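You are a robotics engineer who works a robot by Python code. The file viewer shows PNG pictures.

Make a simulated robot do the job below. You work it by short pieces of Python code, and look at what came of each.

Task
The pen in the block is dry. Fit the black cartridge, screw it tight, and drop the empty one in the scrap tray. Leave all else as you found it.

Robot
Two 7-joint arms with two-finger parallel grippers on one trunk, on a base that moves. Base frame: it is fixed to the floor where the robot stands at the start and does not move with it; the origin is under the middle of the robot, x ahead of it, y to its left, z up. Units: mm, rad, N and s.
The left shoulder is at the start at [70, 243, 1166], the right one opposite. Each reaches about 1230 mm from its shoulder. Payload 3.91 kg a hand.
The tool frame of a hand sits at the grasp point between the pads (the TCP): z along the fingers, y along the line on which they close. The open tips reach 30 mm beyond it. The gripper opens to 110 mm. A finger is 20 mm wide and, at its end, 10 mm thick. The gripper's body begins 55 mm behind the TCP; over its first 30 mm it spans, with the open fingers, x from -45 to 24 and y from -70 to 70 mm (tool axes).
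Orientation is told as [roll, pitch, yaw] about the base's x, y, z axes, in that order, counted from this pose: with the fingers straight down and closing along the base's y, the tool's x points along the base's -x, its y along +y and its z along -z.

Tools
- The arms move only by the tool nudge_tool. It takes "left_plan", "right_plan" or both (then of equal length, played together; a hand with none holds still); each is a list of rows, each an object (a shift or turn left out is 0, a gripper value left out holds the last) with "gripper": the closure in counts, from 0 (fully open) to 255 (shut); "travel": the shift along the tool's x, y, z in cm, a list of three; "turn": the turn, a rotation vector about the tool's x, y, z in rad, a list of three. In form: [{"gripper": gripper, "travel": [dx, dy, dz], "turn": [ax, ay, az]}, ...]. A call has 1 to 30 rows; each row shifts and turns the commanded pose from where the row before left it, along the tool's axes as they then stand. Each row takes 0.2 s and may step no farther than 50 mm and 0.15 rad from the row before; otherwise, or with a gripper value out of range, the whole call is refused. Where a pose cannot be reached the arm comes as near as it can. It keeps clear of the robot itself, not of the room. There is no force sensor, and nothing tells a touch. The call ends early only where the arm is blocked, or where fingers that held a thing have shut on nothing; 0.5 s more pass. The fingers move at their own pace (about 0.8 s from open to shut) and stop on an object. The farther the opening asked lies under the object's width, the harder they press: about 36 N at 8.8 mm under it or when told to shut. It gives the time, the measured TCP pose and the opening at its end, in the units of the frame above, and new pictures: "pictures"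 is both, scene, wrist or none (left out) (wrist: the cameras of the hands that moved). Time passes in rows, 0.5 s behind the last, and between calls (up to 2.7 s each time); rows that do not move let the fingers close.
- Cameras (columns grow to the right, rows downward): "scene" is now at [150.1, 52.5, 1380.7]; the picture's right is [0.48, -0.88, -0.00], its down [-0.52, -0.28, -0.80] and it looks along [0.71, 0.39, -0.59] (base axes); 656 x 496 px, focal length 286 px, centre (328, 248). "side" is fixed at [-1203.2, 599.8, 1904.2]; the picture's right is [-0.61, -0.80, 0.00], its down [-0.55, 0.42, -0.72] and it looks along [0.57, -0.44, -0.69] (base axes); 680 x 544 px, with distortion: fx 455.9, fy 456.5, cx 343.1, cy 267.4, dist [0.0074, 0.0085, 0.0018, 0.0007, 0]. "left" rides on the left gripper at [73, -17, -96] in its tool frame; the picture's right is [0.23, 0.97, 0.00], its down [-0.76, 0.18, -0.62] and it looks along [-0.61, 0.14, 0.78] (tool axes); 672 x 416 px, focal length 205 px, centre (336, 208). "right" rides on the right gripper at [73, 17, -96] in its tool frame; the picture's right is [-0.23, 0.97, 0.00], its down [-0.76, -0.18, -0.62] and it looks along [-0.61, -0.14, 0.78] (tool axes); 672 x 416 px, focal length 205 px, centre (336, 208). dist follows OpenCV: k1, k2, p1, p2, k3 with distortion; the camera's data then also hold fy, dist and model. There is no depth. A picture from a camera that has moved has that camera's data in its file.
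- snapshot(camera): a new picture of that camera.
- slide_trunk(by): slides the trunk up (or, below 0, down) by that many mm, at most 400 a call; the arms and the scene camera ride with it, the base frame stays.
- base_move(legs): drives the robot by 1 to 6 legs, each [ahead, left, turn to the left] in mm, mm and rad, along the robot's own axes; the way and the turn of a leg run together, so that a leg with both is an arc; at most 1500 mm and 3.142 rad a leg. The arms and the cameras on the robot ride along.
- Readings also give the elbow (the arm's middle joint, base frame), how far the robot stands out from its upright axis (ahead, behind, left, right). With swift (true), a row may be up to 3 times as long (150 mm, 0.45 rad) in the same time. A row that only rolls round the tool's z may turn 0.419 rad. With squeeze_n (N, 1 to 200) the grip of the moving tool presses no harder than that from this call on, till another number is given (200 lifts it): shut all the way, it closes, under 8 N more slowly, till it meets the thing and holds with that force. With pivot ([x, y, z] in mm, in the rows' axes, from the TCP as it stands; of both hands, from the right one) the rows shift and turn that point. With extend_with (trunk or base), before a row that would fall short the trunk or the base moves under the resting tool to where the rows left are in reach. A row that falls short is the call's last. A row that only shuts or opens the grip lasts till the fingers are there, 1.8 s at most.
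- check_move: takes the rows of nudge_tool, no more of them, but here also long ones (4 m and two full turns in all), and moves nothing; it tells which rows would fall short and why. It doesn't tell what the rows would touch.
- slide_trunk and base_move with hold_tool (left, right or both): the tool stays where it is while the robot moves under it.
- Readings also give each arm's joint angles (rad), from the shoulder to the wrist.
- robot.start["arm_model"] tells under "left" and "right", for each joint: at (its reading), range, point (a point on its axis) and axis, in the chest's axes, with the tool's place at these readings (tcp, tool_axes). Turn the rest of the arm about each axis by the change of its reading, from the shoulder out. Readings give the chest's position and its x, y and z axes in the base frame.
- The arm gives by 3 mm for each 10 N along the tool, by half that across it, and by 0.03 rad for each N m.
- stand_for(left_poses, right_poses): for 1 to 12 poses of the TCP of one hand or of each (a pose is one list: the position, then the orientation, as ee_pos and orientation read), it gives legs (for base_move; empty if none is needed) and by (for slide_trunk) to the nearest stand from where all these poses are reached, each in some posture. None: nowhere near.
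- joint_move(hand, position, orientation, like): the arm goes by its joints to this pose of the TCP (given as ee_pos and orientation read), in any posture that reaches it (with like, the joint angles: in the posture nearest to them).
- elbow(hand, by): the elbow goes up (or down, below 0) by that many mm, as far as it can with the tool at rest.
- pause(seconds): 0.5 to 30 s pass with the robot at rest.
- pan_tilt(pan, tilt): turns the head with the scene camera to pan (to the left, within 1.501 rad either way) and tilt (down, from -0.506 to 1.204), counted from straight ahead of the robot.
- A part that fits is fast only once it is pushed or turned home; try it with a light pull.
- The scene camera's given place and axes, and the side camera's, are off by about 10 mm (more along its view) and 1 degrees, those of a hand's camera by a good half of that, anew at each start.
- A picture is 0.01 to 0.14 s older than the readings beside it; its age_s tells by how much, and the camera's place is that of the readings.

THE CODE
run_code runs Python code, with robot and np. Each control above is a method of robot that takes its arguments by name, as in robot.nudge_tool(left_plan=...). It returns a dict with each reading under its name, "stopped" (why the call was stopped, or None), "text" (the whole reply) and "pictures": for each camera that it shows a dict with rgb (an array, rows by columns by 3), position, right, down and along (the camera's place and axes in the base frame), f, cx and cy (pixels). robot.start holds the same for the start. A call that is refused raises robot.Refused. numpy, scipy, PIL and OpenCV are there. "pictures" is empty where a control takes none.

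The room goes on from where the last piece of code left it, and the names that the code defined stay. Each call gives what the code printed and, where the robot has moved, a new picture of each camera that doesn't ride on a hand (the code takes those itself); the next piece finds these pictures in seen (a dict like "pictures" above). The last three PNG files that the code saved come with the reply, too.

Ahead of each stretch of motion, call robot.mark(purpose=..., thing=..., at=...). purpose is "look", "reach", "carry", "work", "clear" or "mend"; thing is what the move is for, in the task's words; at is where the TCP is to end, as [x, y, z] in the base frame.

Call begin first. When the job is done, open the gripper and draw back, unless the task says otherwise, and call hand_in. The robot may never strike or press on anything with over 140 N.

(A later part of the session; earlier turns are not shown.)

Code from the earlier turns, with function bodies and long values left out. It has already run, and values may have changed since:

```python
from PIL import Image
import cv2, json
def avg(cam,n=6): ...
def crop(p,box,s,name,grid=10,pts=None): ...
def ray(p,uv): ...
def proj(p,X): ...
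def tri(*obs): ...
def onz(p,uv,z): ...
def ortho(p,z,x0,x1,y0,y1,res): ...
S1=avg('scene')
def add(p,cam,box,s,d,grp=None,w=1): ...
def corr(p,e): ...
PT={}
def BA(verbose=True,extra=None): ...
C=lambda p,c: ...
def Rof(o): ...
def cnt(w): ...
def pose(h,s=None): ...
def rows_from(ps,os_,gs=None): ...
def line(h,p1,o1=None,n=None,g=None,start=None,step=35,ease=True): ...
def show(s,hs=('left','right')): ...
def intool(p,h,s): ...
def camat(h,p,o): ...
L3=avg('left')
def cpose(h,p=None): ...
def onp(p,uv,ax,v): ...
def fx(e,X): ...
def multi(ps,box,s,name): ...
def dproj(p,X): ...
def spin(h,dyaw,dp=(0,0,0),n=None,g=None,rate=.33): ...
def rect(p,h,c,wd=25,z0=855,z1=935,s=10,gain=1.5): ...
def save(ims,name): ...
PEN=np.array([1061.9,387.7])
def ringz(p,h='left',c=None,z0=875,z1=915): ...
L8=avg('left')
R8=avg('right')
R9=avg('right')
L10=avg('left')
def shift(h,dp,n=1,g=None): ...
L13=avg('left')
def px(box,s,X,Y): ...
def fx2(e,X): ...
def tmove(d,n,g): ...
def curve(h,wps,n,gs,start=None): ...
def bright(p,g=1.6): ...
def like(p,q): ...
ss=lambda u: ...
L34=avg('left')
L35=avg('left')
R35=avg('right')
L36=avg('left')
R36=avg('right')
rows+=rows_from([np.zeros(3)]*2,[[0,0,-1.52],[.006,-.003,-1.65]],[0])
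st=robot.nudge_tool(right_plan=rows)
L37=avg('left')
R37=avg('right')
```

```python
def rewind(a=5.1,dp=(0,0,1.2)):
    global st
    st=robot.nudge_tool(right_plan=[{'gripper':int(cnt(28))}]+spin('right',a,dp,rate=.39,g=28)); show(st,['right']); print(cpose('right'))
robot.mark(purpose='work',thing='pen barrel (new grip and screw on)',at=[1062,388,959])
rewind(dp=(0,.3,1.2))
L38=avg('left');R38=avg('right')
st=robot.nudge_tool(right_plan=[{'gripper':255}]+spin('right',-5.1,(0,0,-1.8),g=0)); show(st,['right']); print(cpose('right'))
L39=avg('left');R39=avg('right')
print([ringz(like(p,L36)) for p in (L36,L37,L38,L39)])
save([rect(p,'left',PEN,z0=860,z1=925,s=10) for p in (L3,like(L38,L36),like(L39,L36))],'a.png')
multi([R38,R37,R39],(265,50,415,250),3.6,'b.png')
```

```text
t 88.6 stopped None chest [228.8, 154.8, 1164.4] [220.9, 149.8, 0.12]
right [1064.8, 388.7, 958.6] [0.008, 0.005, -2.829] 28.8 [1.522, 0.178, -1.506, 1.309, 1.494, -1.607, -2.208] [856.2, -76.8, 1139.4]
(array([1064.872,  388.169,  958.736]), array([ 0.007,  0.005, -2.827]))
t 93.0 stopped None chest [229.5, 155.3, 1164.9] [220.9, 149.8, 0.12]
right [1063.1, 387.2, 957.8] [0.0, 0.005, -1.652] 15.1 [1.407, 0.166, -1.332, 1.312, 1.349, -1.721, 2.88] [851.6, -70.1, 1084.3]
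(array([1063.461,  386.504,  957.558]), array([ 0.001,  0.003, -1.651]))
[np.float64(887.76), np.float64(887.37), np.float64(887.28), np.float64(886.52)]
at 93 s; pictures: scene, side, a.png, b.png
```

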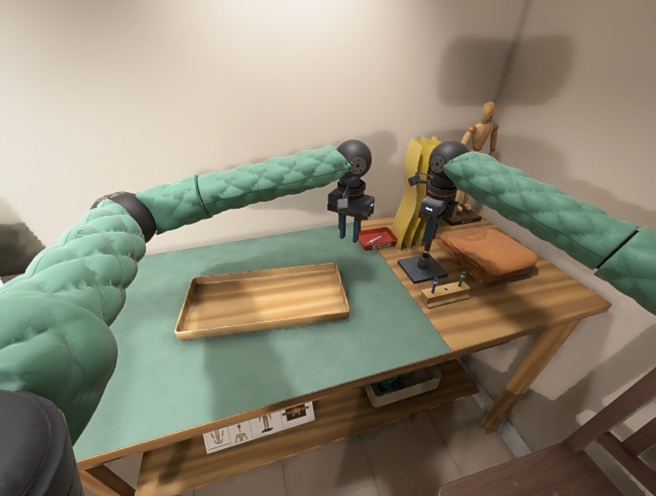

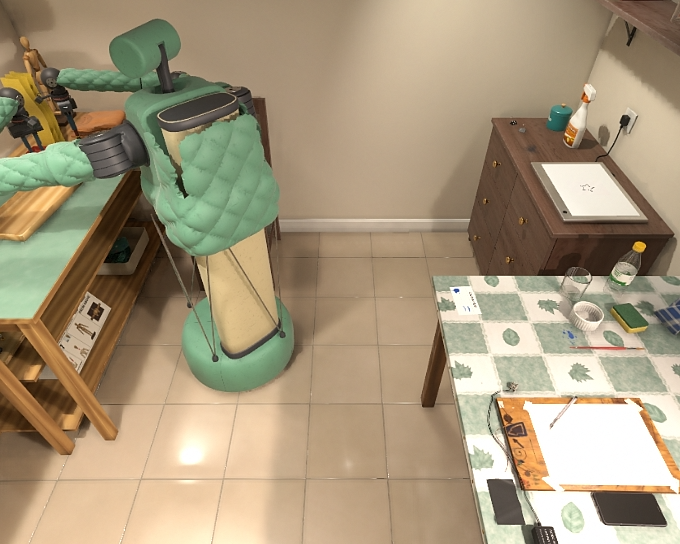

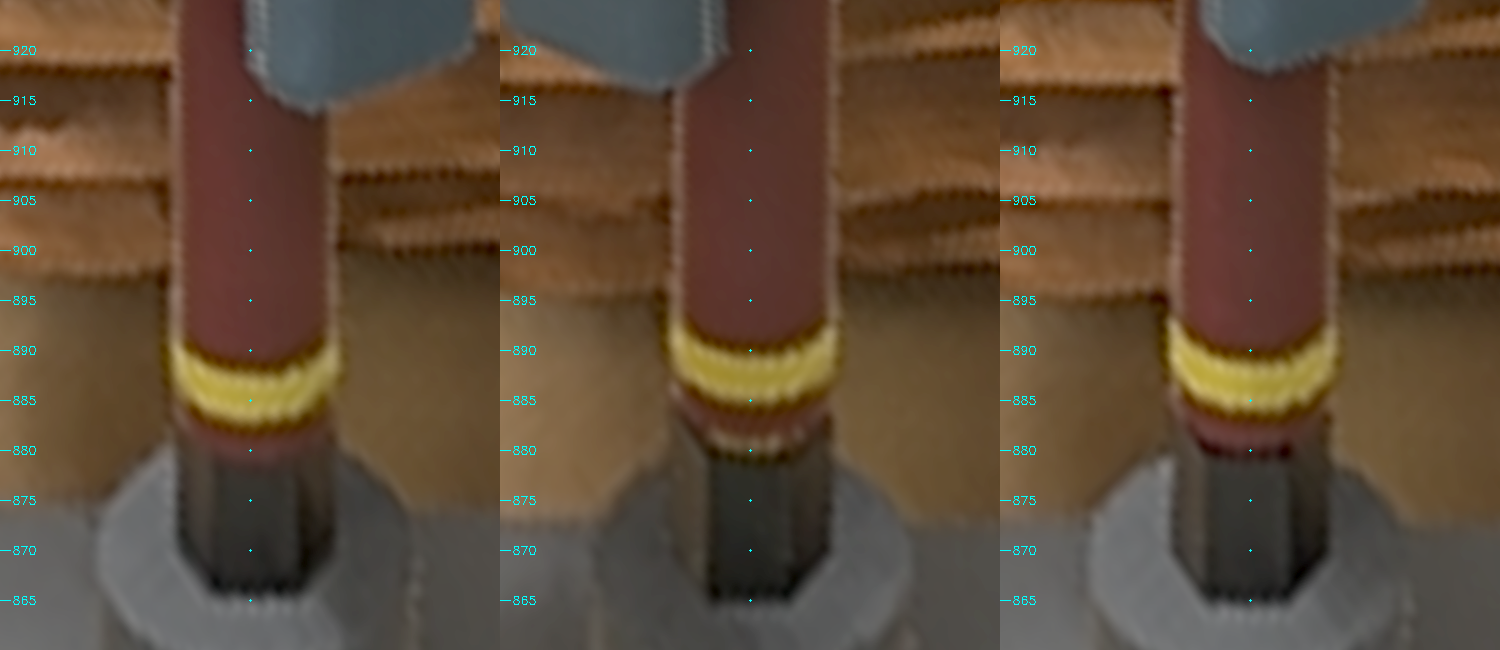

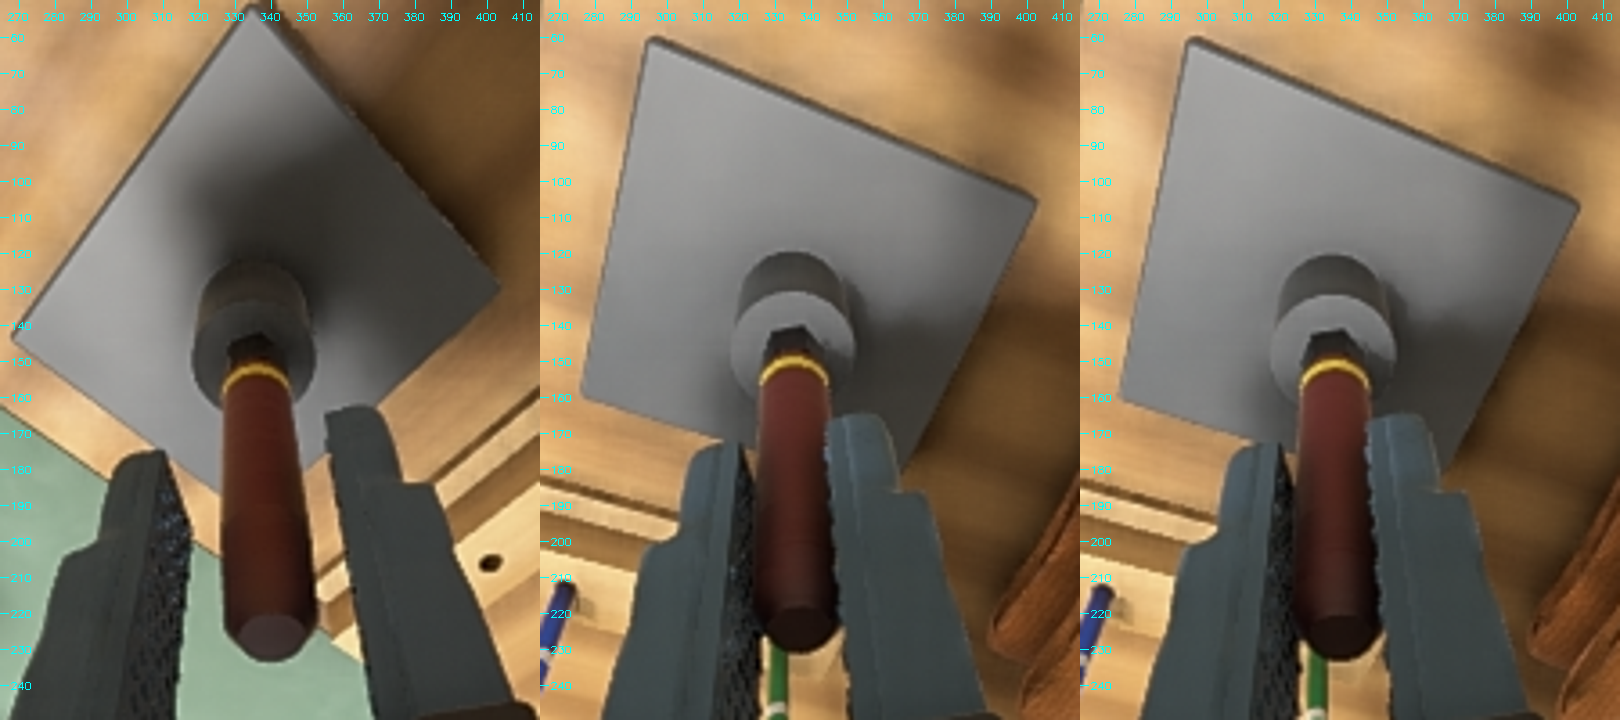

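```python
robot.mark(purpose='work',thing='pen barrel (new grip and screw on)',at=[1062,387,958])
rewind(dp=(-1.0,-.2,1.6))
L40=avg('left');R40=avg('right')
st=robot.nudge_tool(right_plan=[{'gripper':255}]+spin('right',-5.1,(.2,.2,-1.6),g=0)); show(st,['right']); print(cpose('right'))
L41=avg('left');R41=avg('right')
print([ringz(like(p,L36)) for p in (L36,L37,L38,L39,L40,L41)])
save([rect(p,'left',PEN,z0=860,z1=925,s=10) for p in (L3,like(L40,L36),like(L41,L36))],'a.png')
multi([R40,R39,R41],(265,50,415,250),3.6,'b.png')
def plate(p,ref=None,h='left',dbg=None):
    q=C(like(p,ref or L36),h); xs=np.arange(-90,90,.5); X,Y=np.meshgrid(xs,xs)
    a=np.arctan2(*(PT['qFR']-PT['qFL'])[[1,0]]); u=np.array([np.cos(a),np.sin(a)]);v=np.array([-u[1],u[0]])
    W=np.stack([1061.8+X*u[0]+Y*v[0],386.7+X*u[1]+Y*v[1],np.full_like(X,834.3)],-1); uv=proj(q,W).astype(np.float32)
    im=cv2.remap(p['rgb'],uv[...,0],uv[...,1],cv2.INTER_CUBIC); f=cv2.GaussianBlur(im.astype(float),(0,0),1.5); sat=(f[...,0]-f[...,2])/(f[...,0]+f[...,2]+1)
    if dbg: Image.fromarray(im).save(dbg)
    pts=[]
    for j in np.where((xs>-42)&(xs<35))[0]:
        c=sat[:,j]; i=np.where(xs==-30)[0][0]
        while i>0 and c[i]<.25:i-=1
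        pts.append((xs[j],xs[i]+.5*(c[i]-.25)/(c[i]-c[i+1])))
    k=np.polyfit(*np.array(pts).T,1); return round(float(np.degrees(np.arctan(k[0]))),2),round(float(k[1]),2)
print(plate(L3,L3),[plate(p) for p in (L36,L39,L40,L41)])
```

```text
t 96.9 stopped None chest [229.3, 155.0, 1163.9] [220.9, 149.8, 0.12]
right [1062.3, 386.0, 957.6] [0.0, 0.007, -2.835] 28.0 [1.522, 0.185, -1.508, 1.319, 1.496, -1.599, -2.197] [859.3, -79.1, 1139.8]
(array([1062.472,  388.057,  957.618]), array([ 0.   ,  0.011, -2.835]))
t 101.4 stopped None chest [229.1, 155.1, 1164.4] [220.9, 149.8, 0.12]
right [1062.4, 387.9, 958.5] [0.008, 0.001, -1.65] 14.7 [1.407, 0.168, -1.333, 1.321, 1.344, -1.719, 2.885] [848.5, -73.0, 1086.9]
(array([1061.93 ,  387.71 ,  958.027]), array([ 0.01 ,  0.003, -1.652]))
[np.float64(887.76), np.float64(887.37), np.float64(887.28), np.float64(886.52), np.float64(886.5), np.float64(885.22)]
(0.61, -49.8) [(0.56, -49.17), (0.68, -49.02), (0.61, -49.36), (0.77, -49.14)]
at 101 s; pictures: scene, side, a.png, b.png
```

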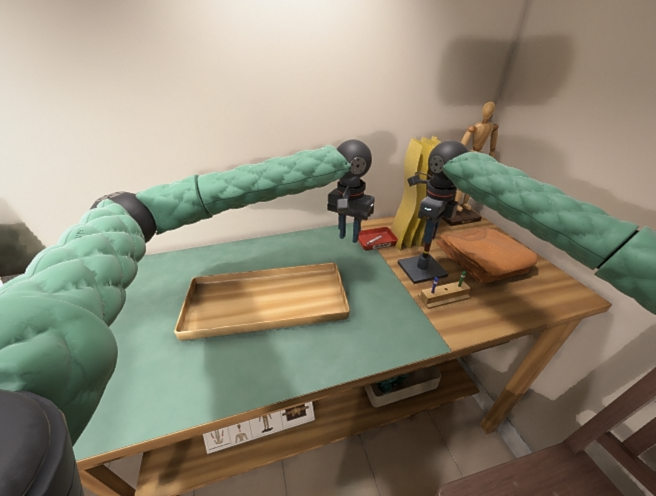

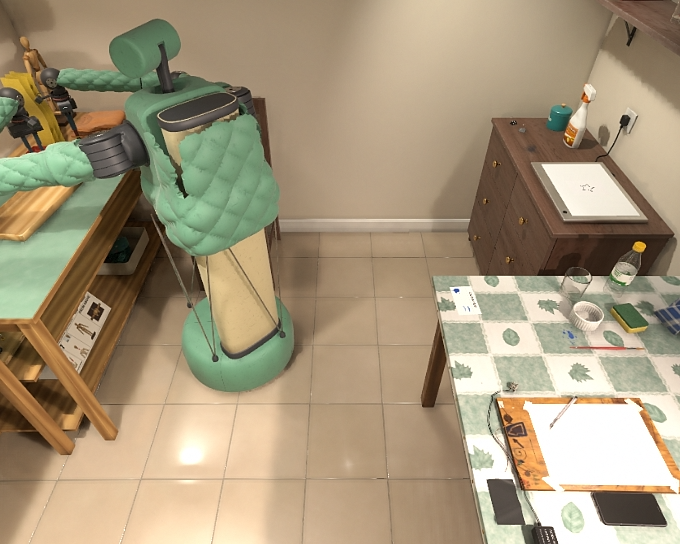

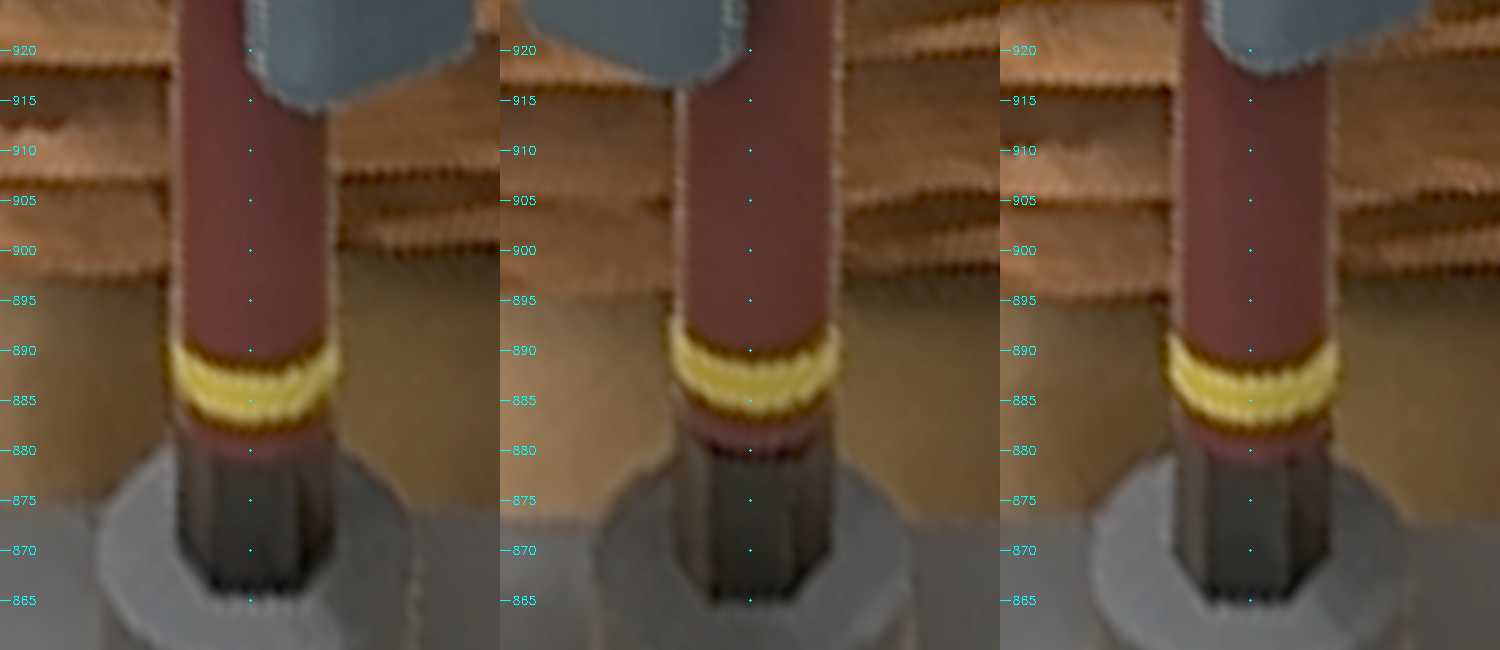

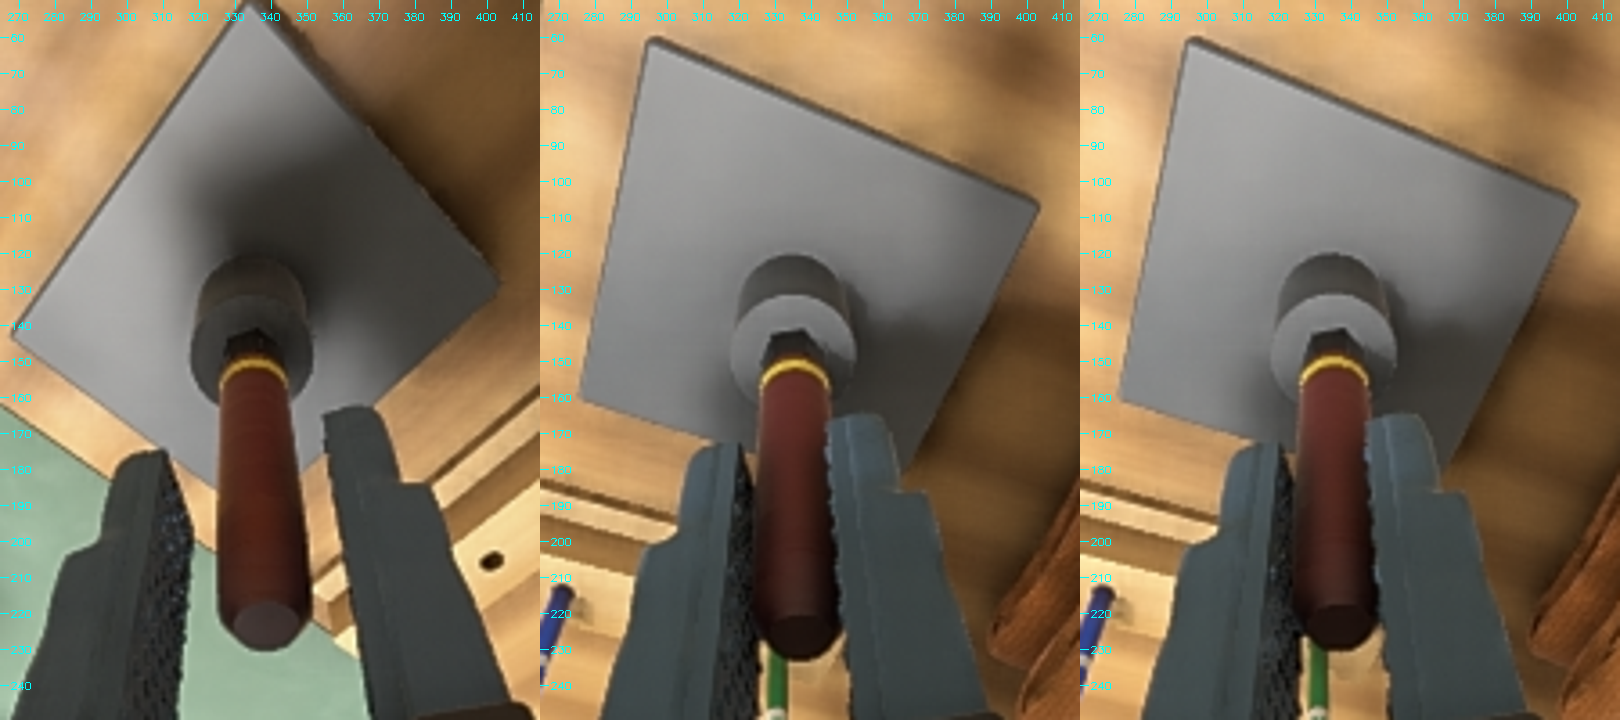

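```python
robot.mark(purpose='work',thing='pen barrel (screw tight)',at=[1062,387,957])
rewind(a=4.8,dp=(0,-.3,1.2))
L42=avg('left');R42=avg('right'); a0=plate(L42)[0]; y0=(st['right_orientation'][2]+cpose('right',R42)[1][2])/2
tot=0;LOG=[]
def tstep(a,first=False,dz=0):
    global st,tot
    st=robot.nudge_tool(right_plan=([{'gripper':255}] if first else [])+[{'gripper':255,'turn':[0,0,a],'travel':[0,0,dz/10]}]); tot+=a
    l=avg('left',3);r=avg('right',3); pa=plate(l); y=(st['right_orientation'][2],cpose('right',r)[1][2])
    lag=np.mean([(v-(y0-tot)+np.pi)%(2*np.pi)-np.pi for v in y]); LOG.append((tot,l,r,st))
    print(round(tot,2),'plate',pa,'lag',round(lag,4),'ring',ringz(like(l,L36)),st['right_grip_width'],st['right_ee_pos'],st['stopped'])
    return abs(pa[0]-a0)>1 or lag>.016 or st['stopped']
for i in range(12):
    if tstep(.33,i==0,.35 if i<4 else 0): break
L43=avg('left');R43=avg('right')
save([rect(p,'left',PEN,z0=860,z1=925,s=10) for p in (L3,like(L42,L36),like(L43,L36))],'a.png')
multi([L42,L43],(80,110,250,270),4.5,'b.png')
multi([R42,R43],(265,50,415,250),4.5,'c.png')
```

```text
t 105.1 stopped None chest [229.3, 155.0, 1163.8] [220.9, 149.8, 0.12]
right [1061.9, 386.2, 958.7] [-0.002, 0.008, -3.129] 28.8 [1.518, 0.185, -1.503, 1.321, 1.491, -1.602, -1.901] [856.2, -83.4, 1135.1]
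(array([1060.324,  386.584,  958.133]), array([-0.001,  0.009, -3.13 ]))
0.33 plate (0.41, -49.2) lag -0.0017 ring 885.43 14.4 [1060.3, 387.3, 959.1] None
0.66 plate (0.39, -49.28) lag -0.0016 ring 885.27 14.4 [1060.0, 387.2, 959.0] None
0.99 plate (0.58, -49.31) lag -0.0037 ring 885.28 14.4 [1060.7, 387.5, 959.0] None
1.32 plate (0.69, -49.05) lag -0.0007 ring 885.22 14.4 [1061.5, 386.3, 958.5] None
1.65 plate (0.76, -49.25) lag 0.0002 ring 885.08 14.4 [1061.8, 386.5, 956.8] None
1.98 plate (0.72, -49.23) lag -0.0054 ring 885.28 14.4 [1062.0, 386.1, 956.8] None
2.31 plate (0.4, -49.37) lag -0.0012 ring 884.77 14.4 [1061.7, 386.6, 956.7] None
2.64 plate (0.26, -49.41) lag -0.004 ring 884.91 14.4 [1061.9, 386.7, 956.7] None
2.97 plate (0.38, -49.34) lag -0.0029 ring 884.72 14.4 [1062.2, 386.0, 956.6] None
3.3 plate (0.17, -49.33) lag -0.0045 ring 884.59 14.4 [1061.9, 386.8, 956.6] None
3.63 plate (0.17, -49.29) lag -0.0002 ring 884.58 14.4 [1062.3, 386.6, 956.6] None
3.96 plate (0.38, -49.3) lag 0.0048 ring 884.51 14.3 [1063.2, 386.7, 958.0] None
at 114 s; pictures: scene, side, a.png, b.png, c.png
```

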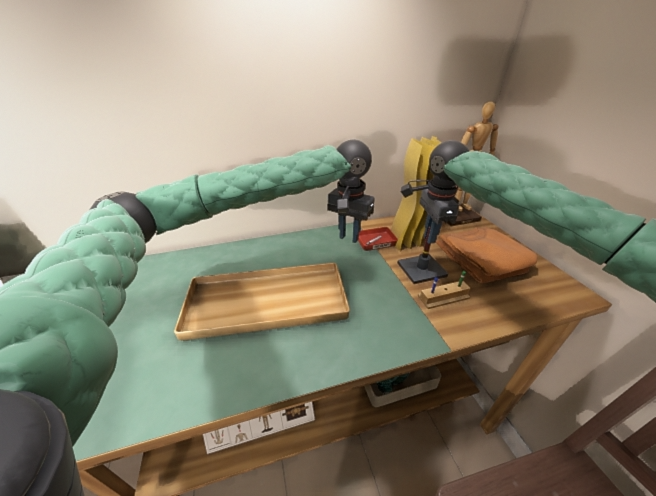

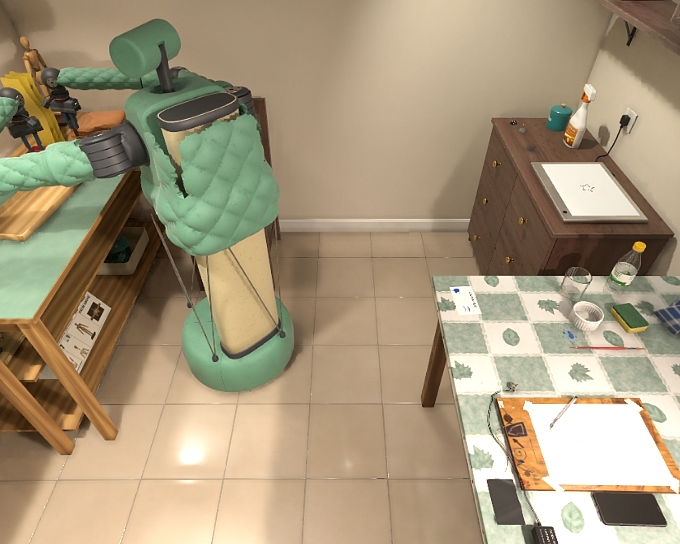

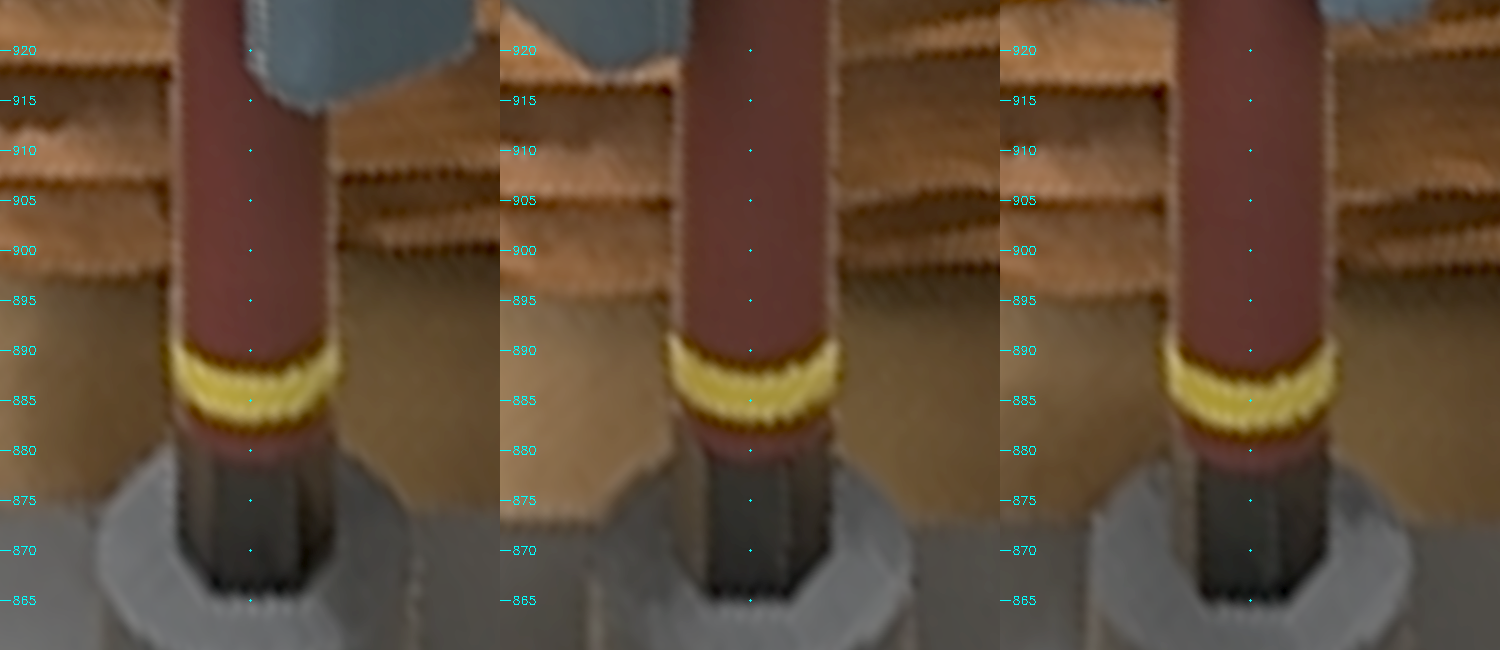

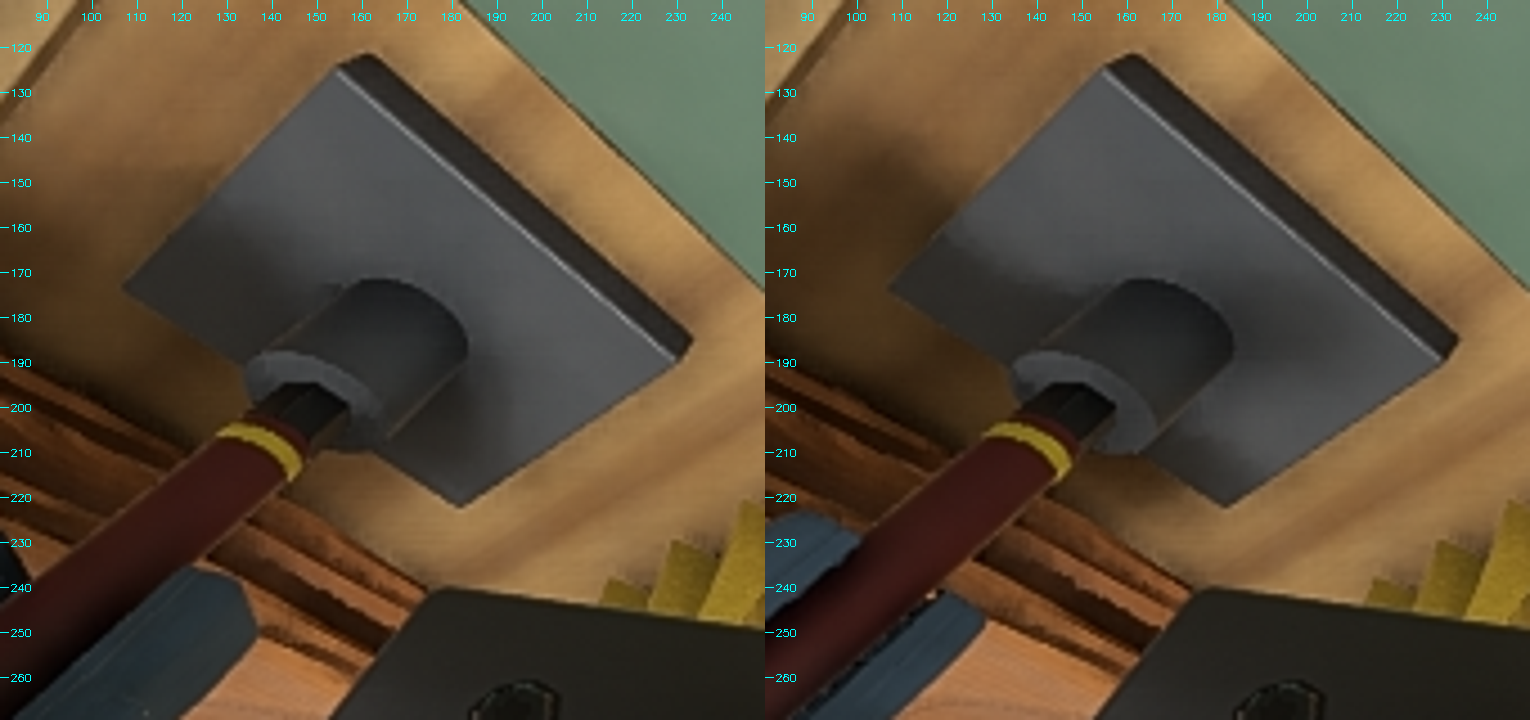

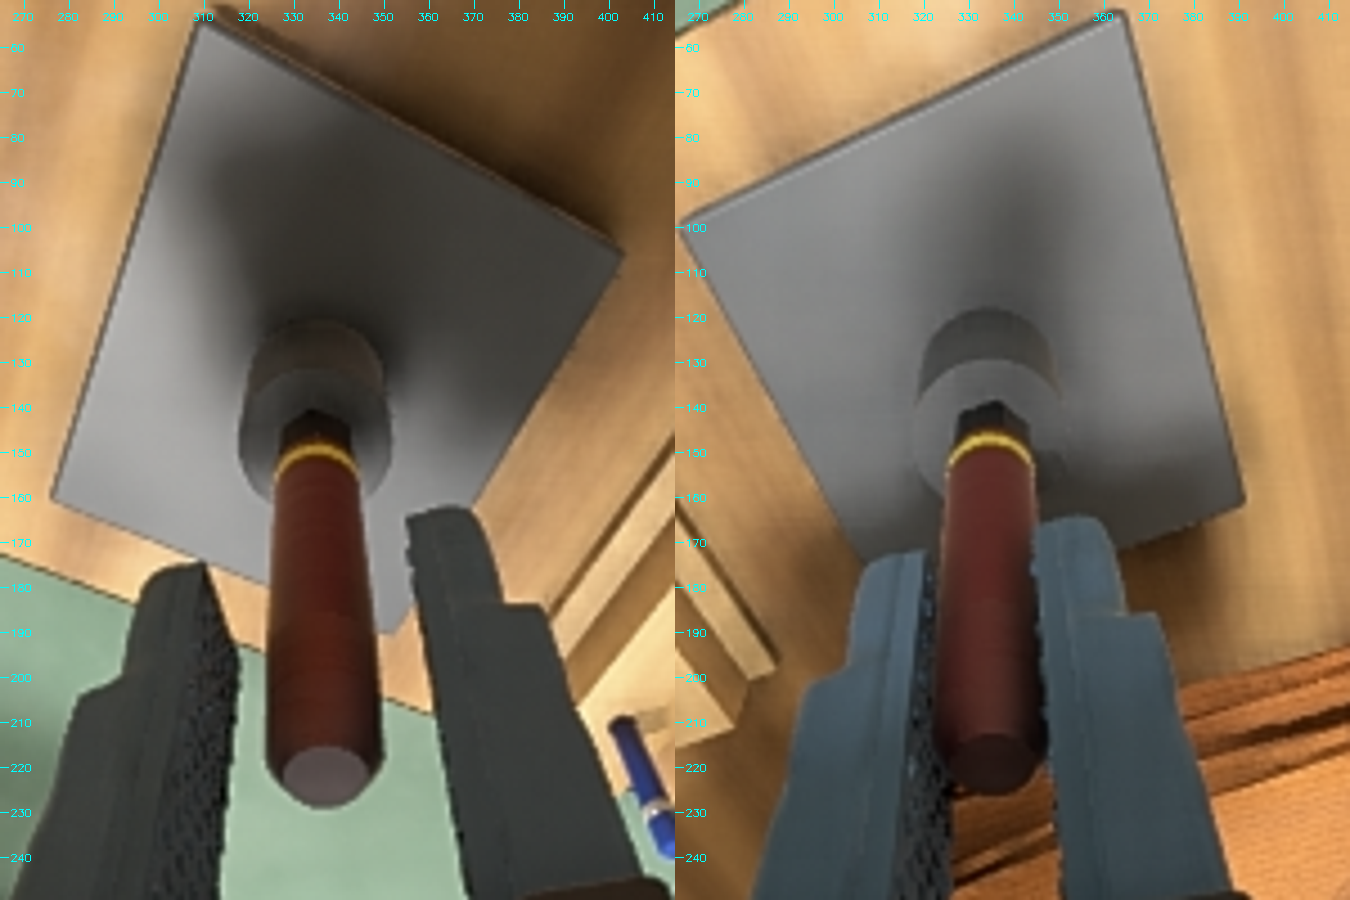

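```python
save([rect(like(x[1],L36),'left',PEN,wd=13,z0=860,z1=900,s=12,gain=1.8) for x in LOG[-5:]],'a.png')
multi([bright(x[2],1.4) for x in [LOG[0]]+LOG[-4:]],(312,130,358,240),7,'b.png')
for x in LOG[-6:]: print(round(x[0],2),x[3]['right_orientation'],x[3]['right_joint angles'],cpose('right',x[2])[1])
```

```text
2.31 [-0.005, -0.004, 0.843] [1.478, 0.182, -1.442, 1.321, 1.438, -1.646, 0.405] [-0.004 -0.004  0.842]
2.64 [0.0, -0.005, 0.509] [1.473, 0.18, -1.435, 1.318, 1.435, -1.651, 0.735] [-0.003 -0.004  0.51 ]
2.97 [0.007, -0.005, 0.181] [1.464, 0.182, -1.422, 1.319, 1.428, -1.655, 1.063] [ 0.005 -0.004  0.18 ]
3.3 [0.0, -0.006, -0.151] [1.452, 0.176, -1.403, 1.318, 1.407, -1.674, 1.393] [-0.    -0.005 -0.151]
3.63 [0.002, -0.001, -0.477] [1.447, 0.175, -1.395, 1.314, 1.403, -1.679, 1.714] [ 0.001 -0.002 -0.476]
3.96 [0.005, -0.002, -0.801] [1.442, 0.176, -1.388, 1.319, 1.393, -1.681, 2.042] [ 0.006 -0.003 -0.802]
at 114 s; pictures: a.png, b.png
```

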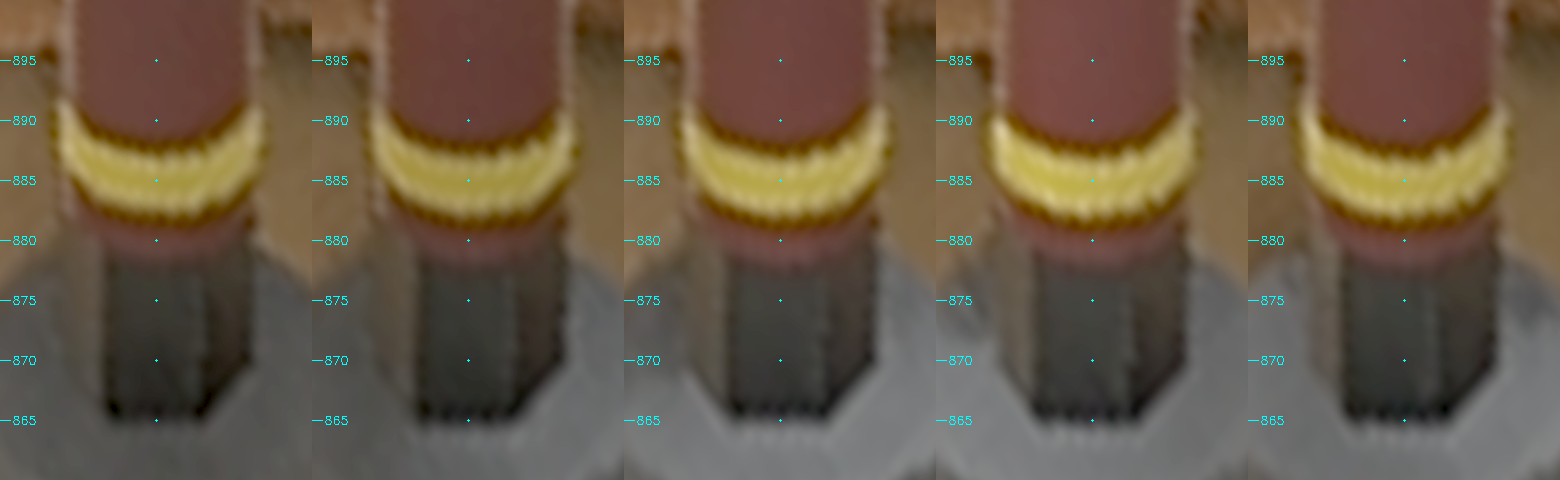

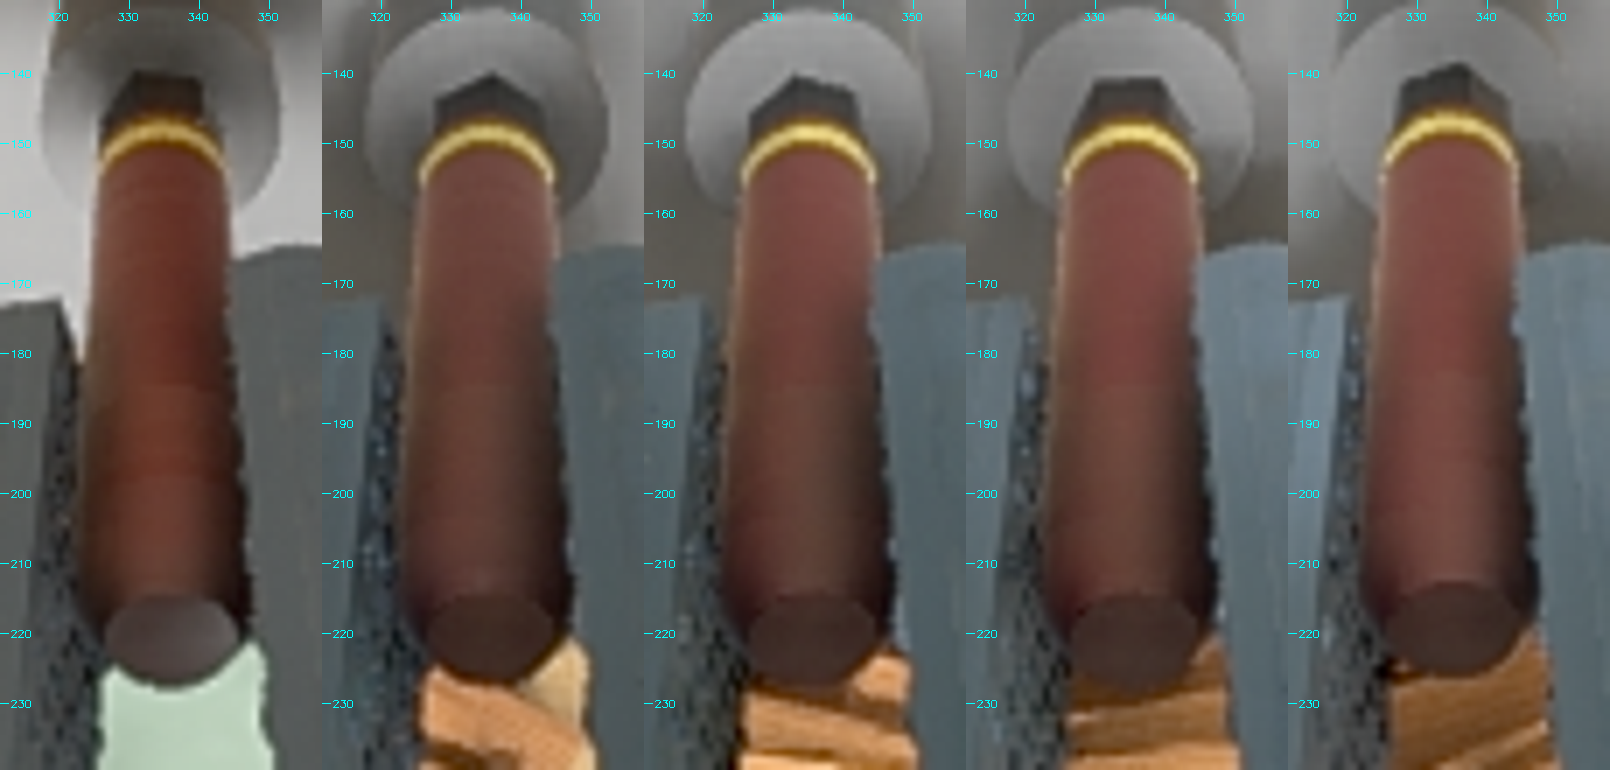

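```python
tstep(.28)
save([rect(like(x[1],L36),'left',PEN,wd=13,z0=860,z1=900,s=12,gain=1.8) for x in LOG[-4:]],'a.png')
multi([bright(x[2],1.4) for x in LOG[-4:]],(312,130,358,240),7,'b.png')
```

```text
4.24 plate (0.61, -49.2) lag 0.0089 ring 884.63 14.9 [1062.2, 388.1, 958.0] None
at 114 s; pictures: scene, side, a.png, b.png
```

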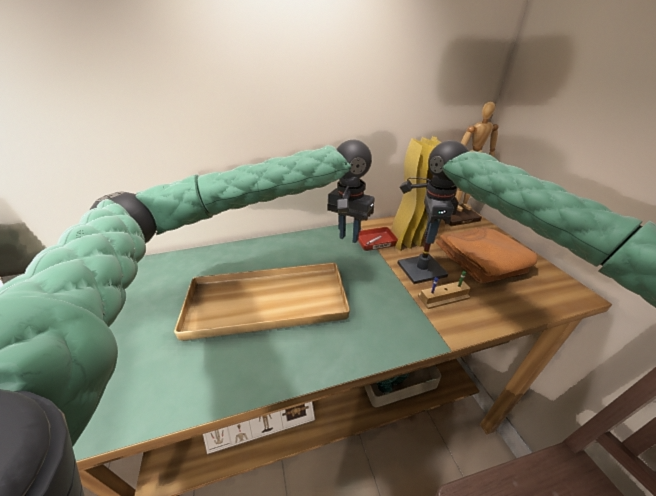

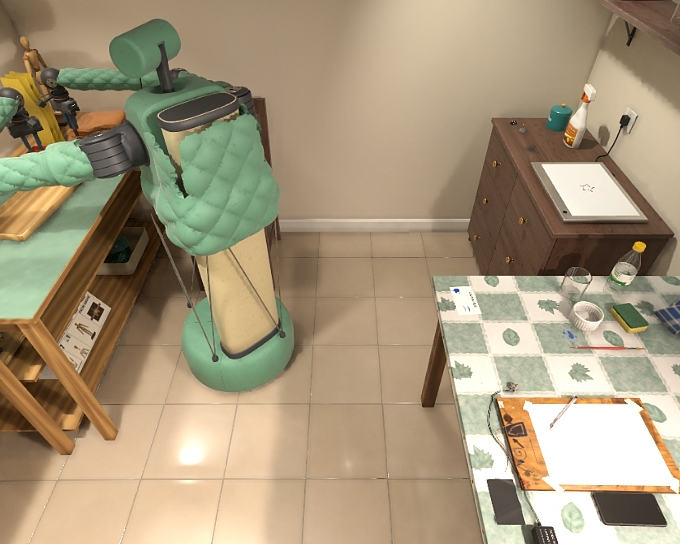

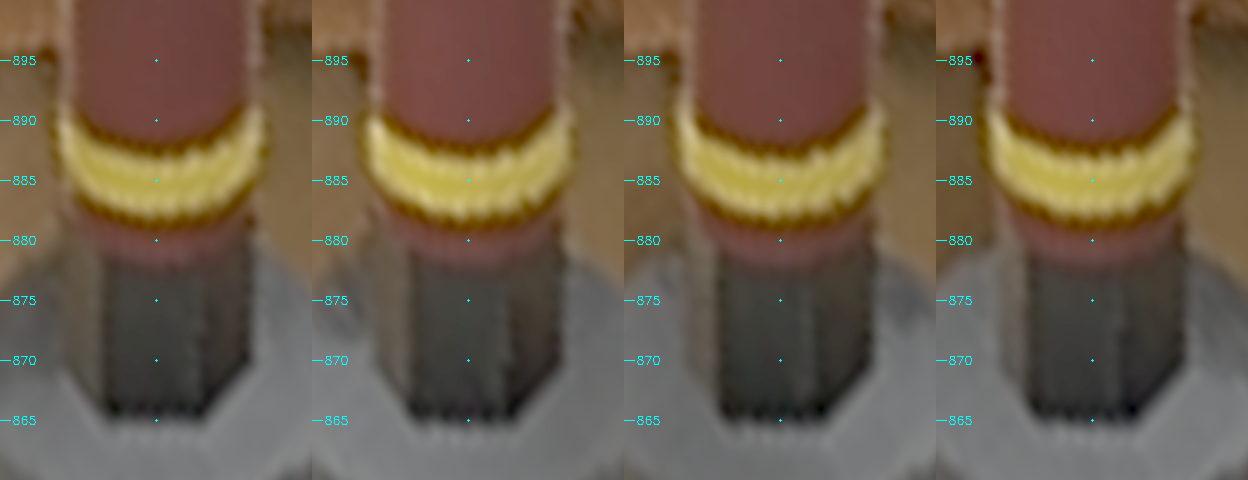

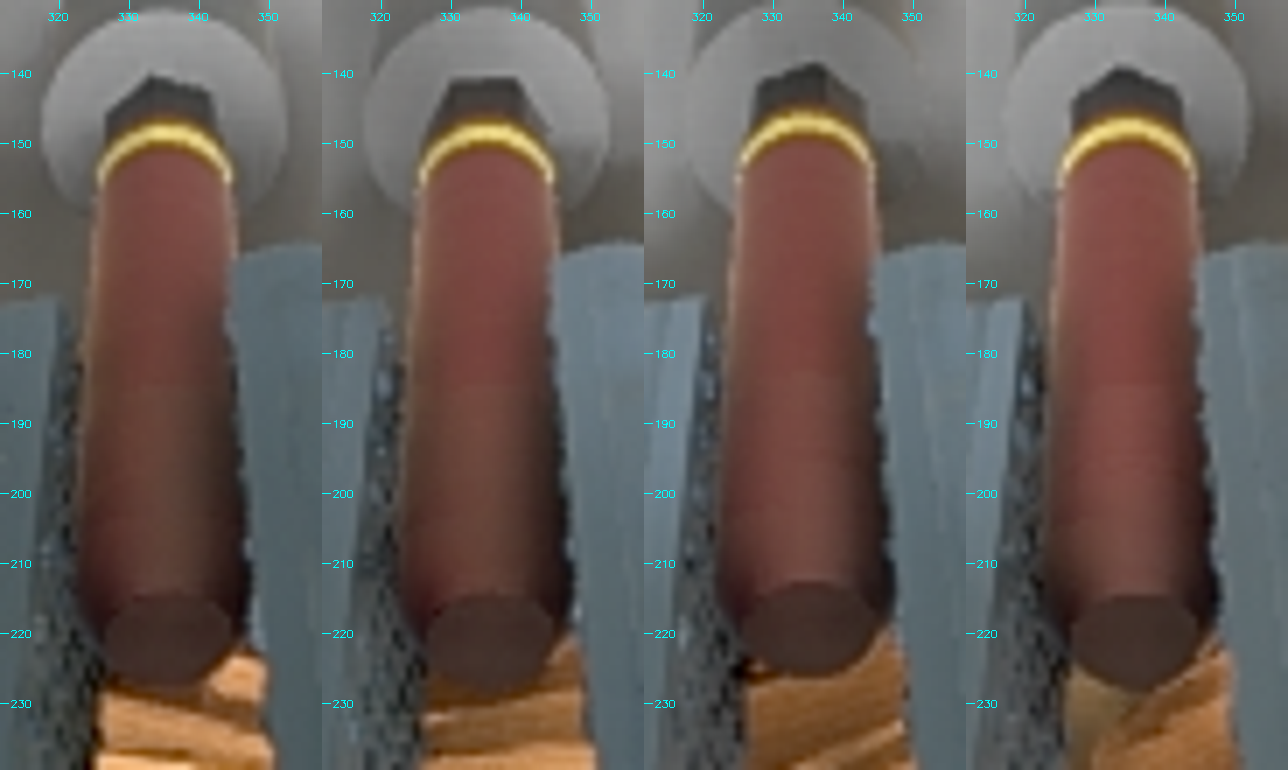

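```python
robot.mark(purpose='clear',thing='pen',at=[1010,270,1055])
p0,o0=pose('right')
ps=[p0+d for d in ([0,0,0],[0,0,10],[0,0,30],[0,0,53],[-4,-9,74],[-17,-38,88],[-33,-74,95],[-46,-104,97],[-52,-118,97])]
st=robot.nudge_tool(right_plan=[{'gripper':int(cnt(45))}]+rows_from(ps,[o0]*len(ps),[110]*len(ps))); show(st)
L44=avg('left');R44=avg('right');S44=avg('scene')
print(plate(L44),ringz(L44))
save([rect(p,'left',PEN,z0=850,z1=980,s=7) for p in (L3,L44)],'a.png')
multi([S1,S44],(345,90,555,320),3.6,'b.png')
crop(R44,(0,0,672,416),2,'c.png',grid=50)
```

```text
t 116.8 stopped None chest [229.8, 154.3, 1164.4] [220.9, 149.9, 0.12]
left [935.3, 566.3, 960.3] [-0.002, 0.001, 0.119] 28.1 [1.274, 0.969, -1.197, 1.852, 1.438, -1.733, 0.84] [529.5, 861.8, 1079.7]
right [1010.0, 267.4, 1055.2] [0.007, -0.003, -1.087] 110.2 [1.531, 0.412, -1.349, 1.634, 1.531, -1.768, 2.417] [846.5, -206.0, 1154.4]
(0.34, -49.59) 884.98
at 117 s; pictures: scene, side, a.png, b.png, c.png
```

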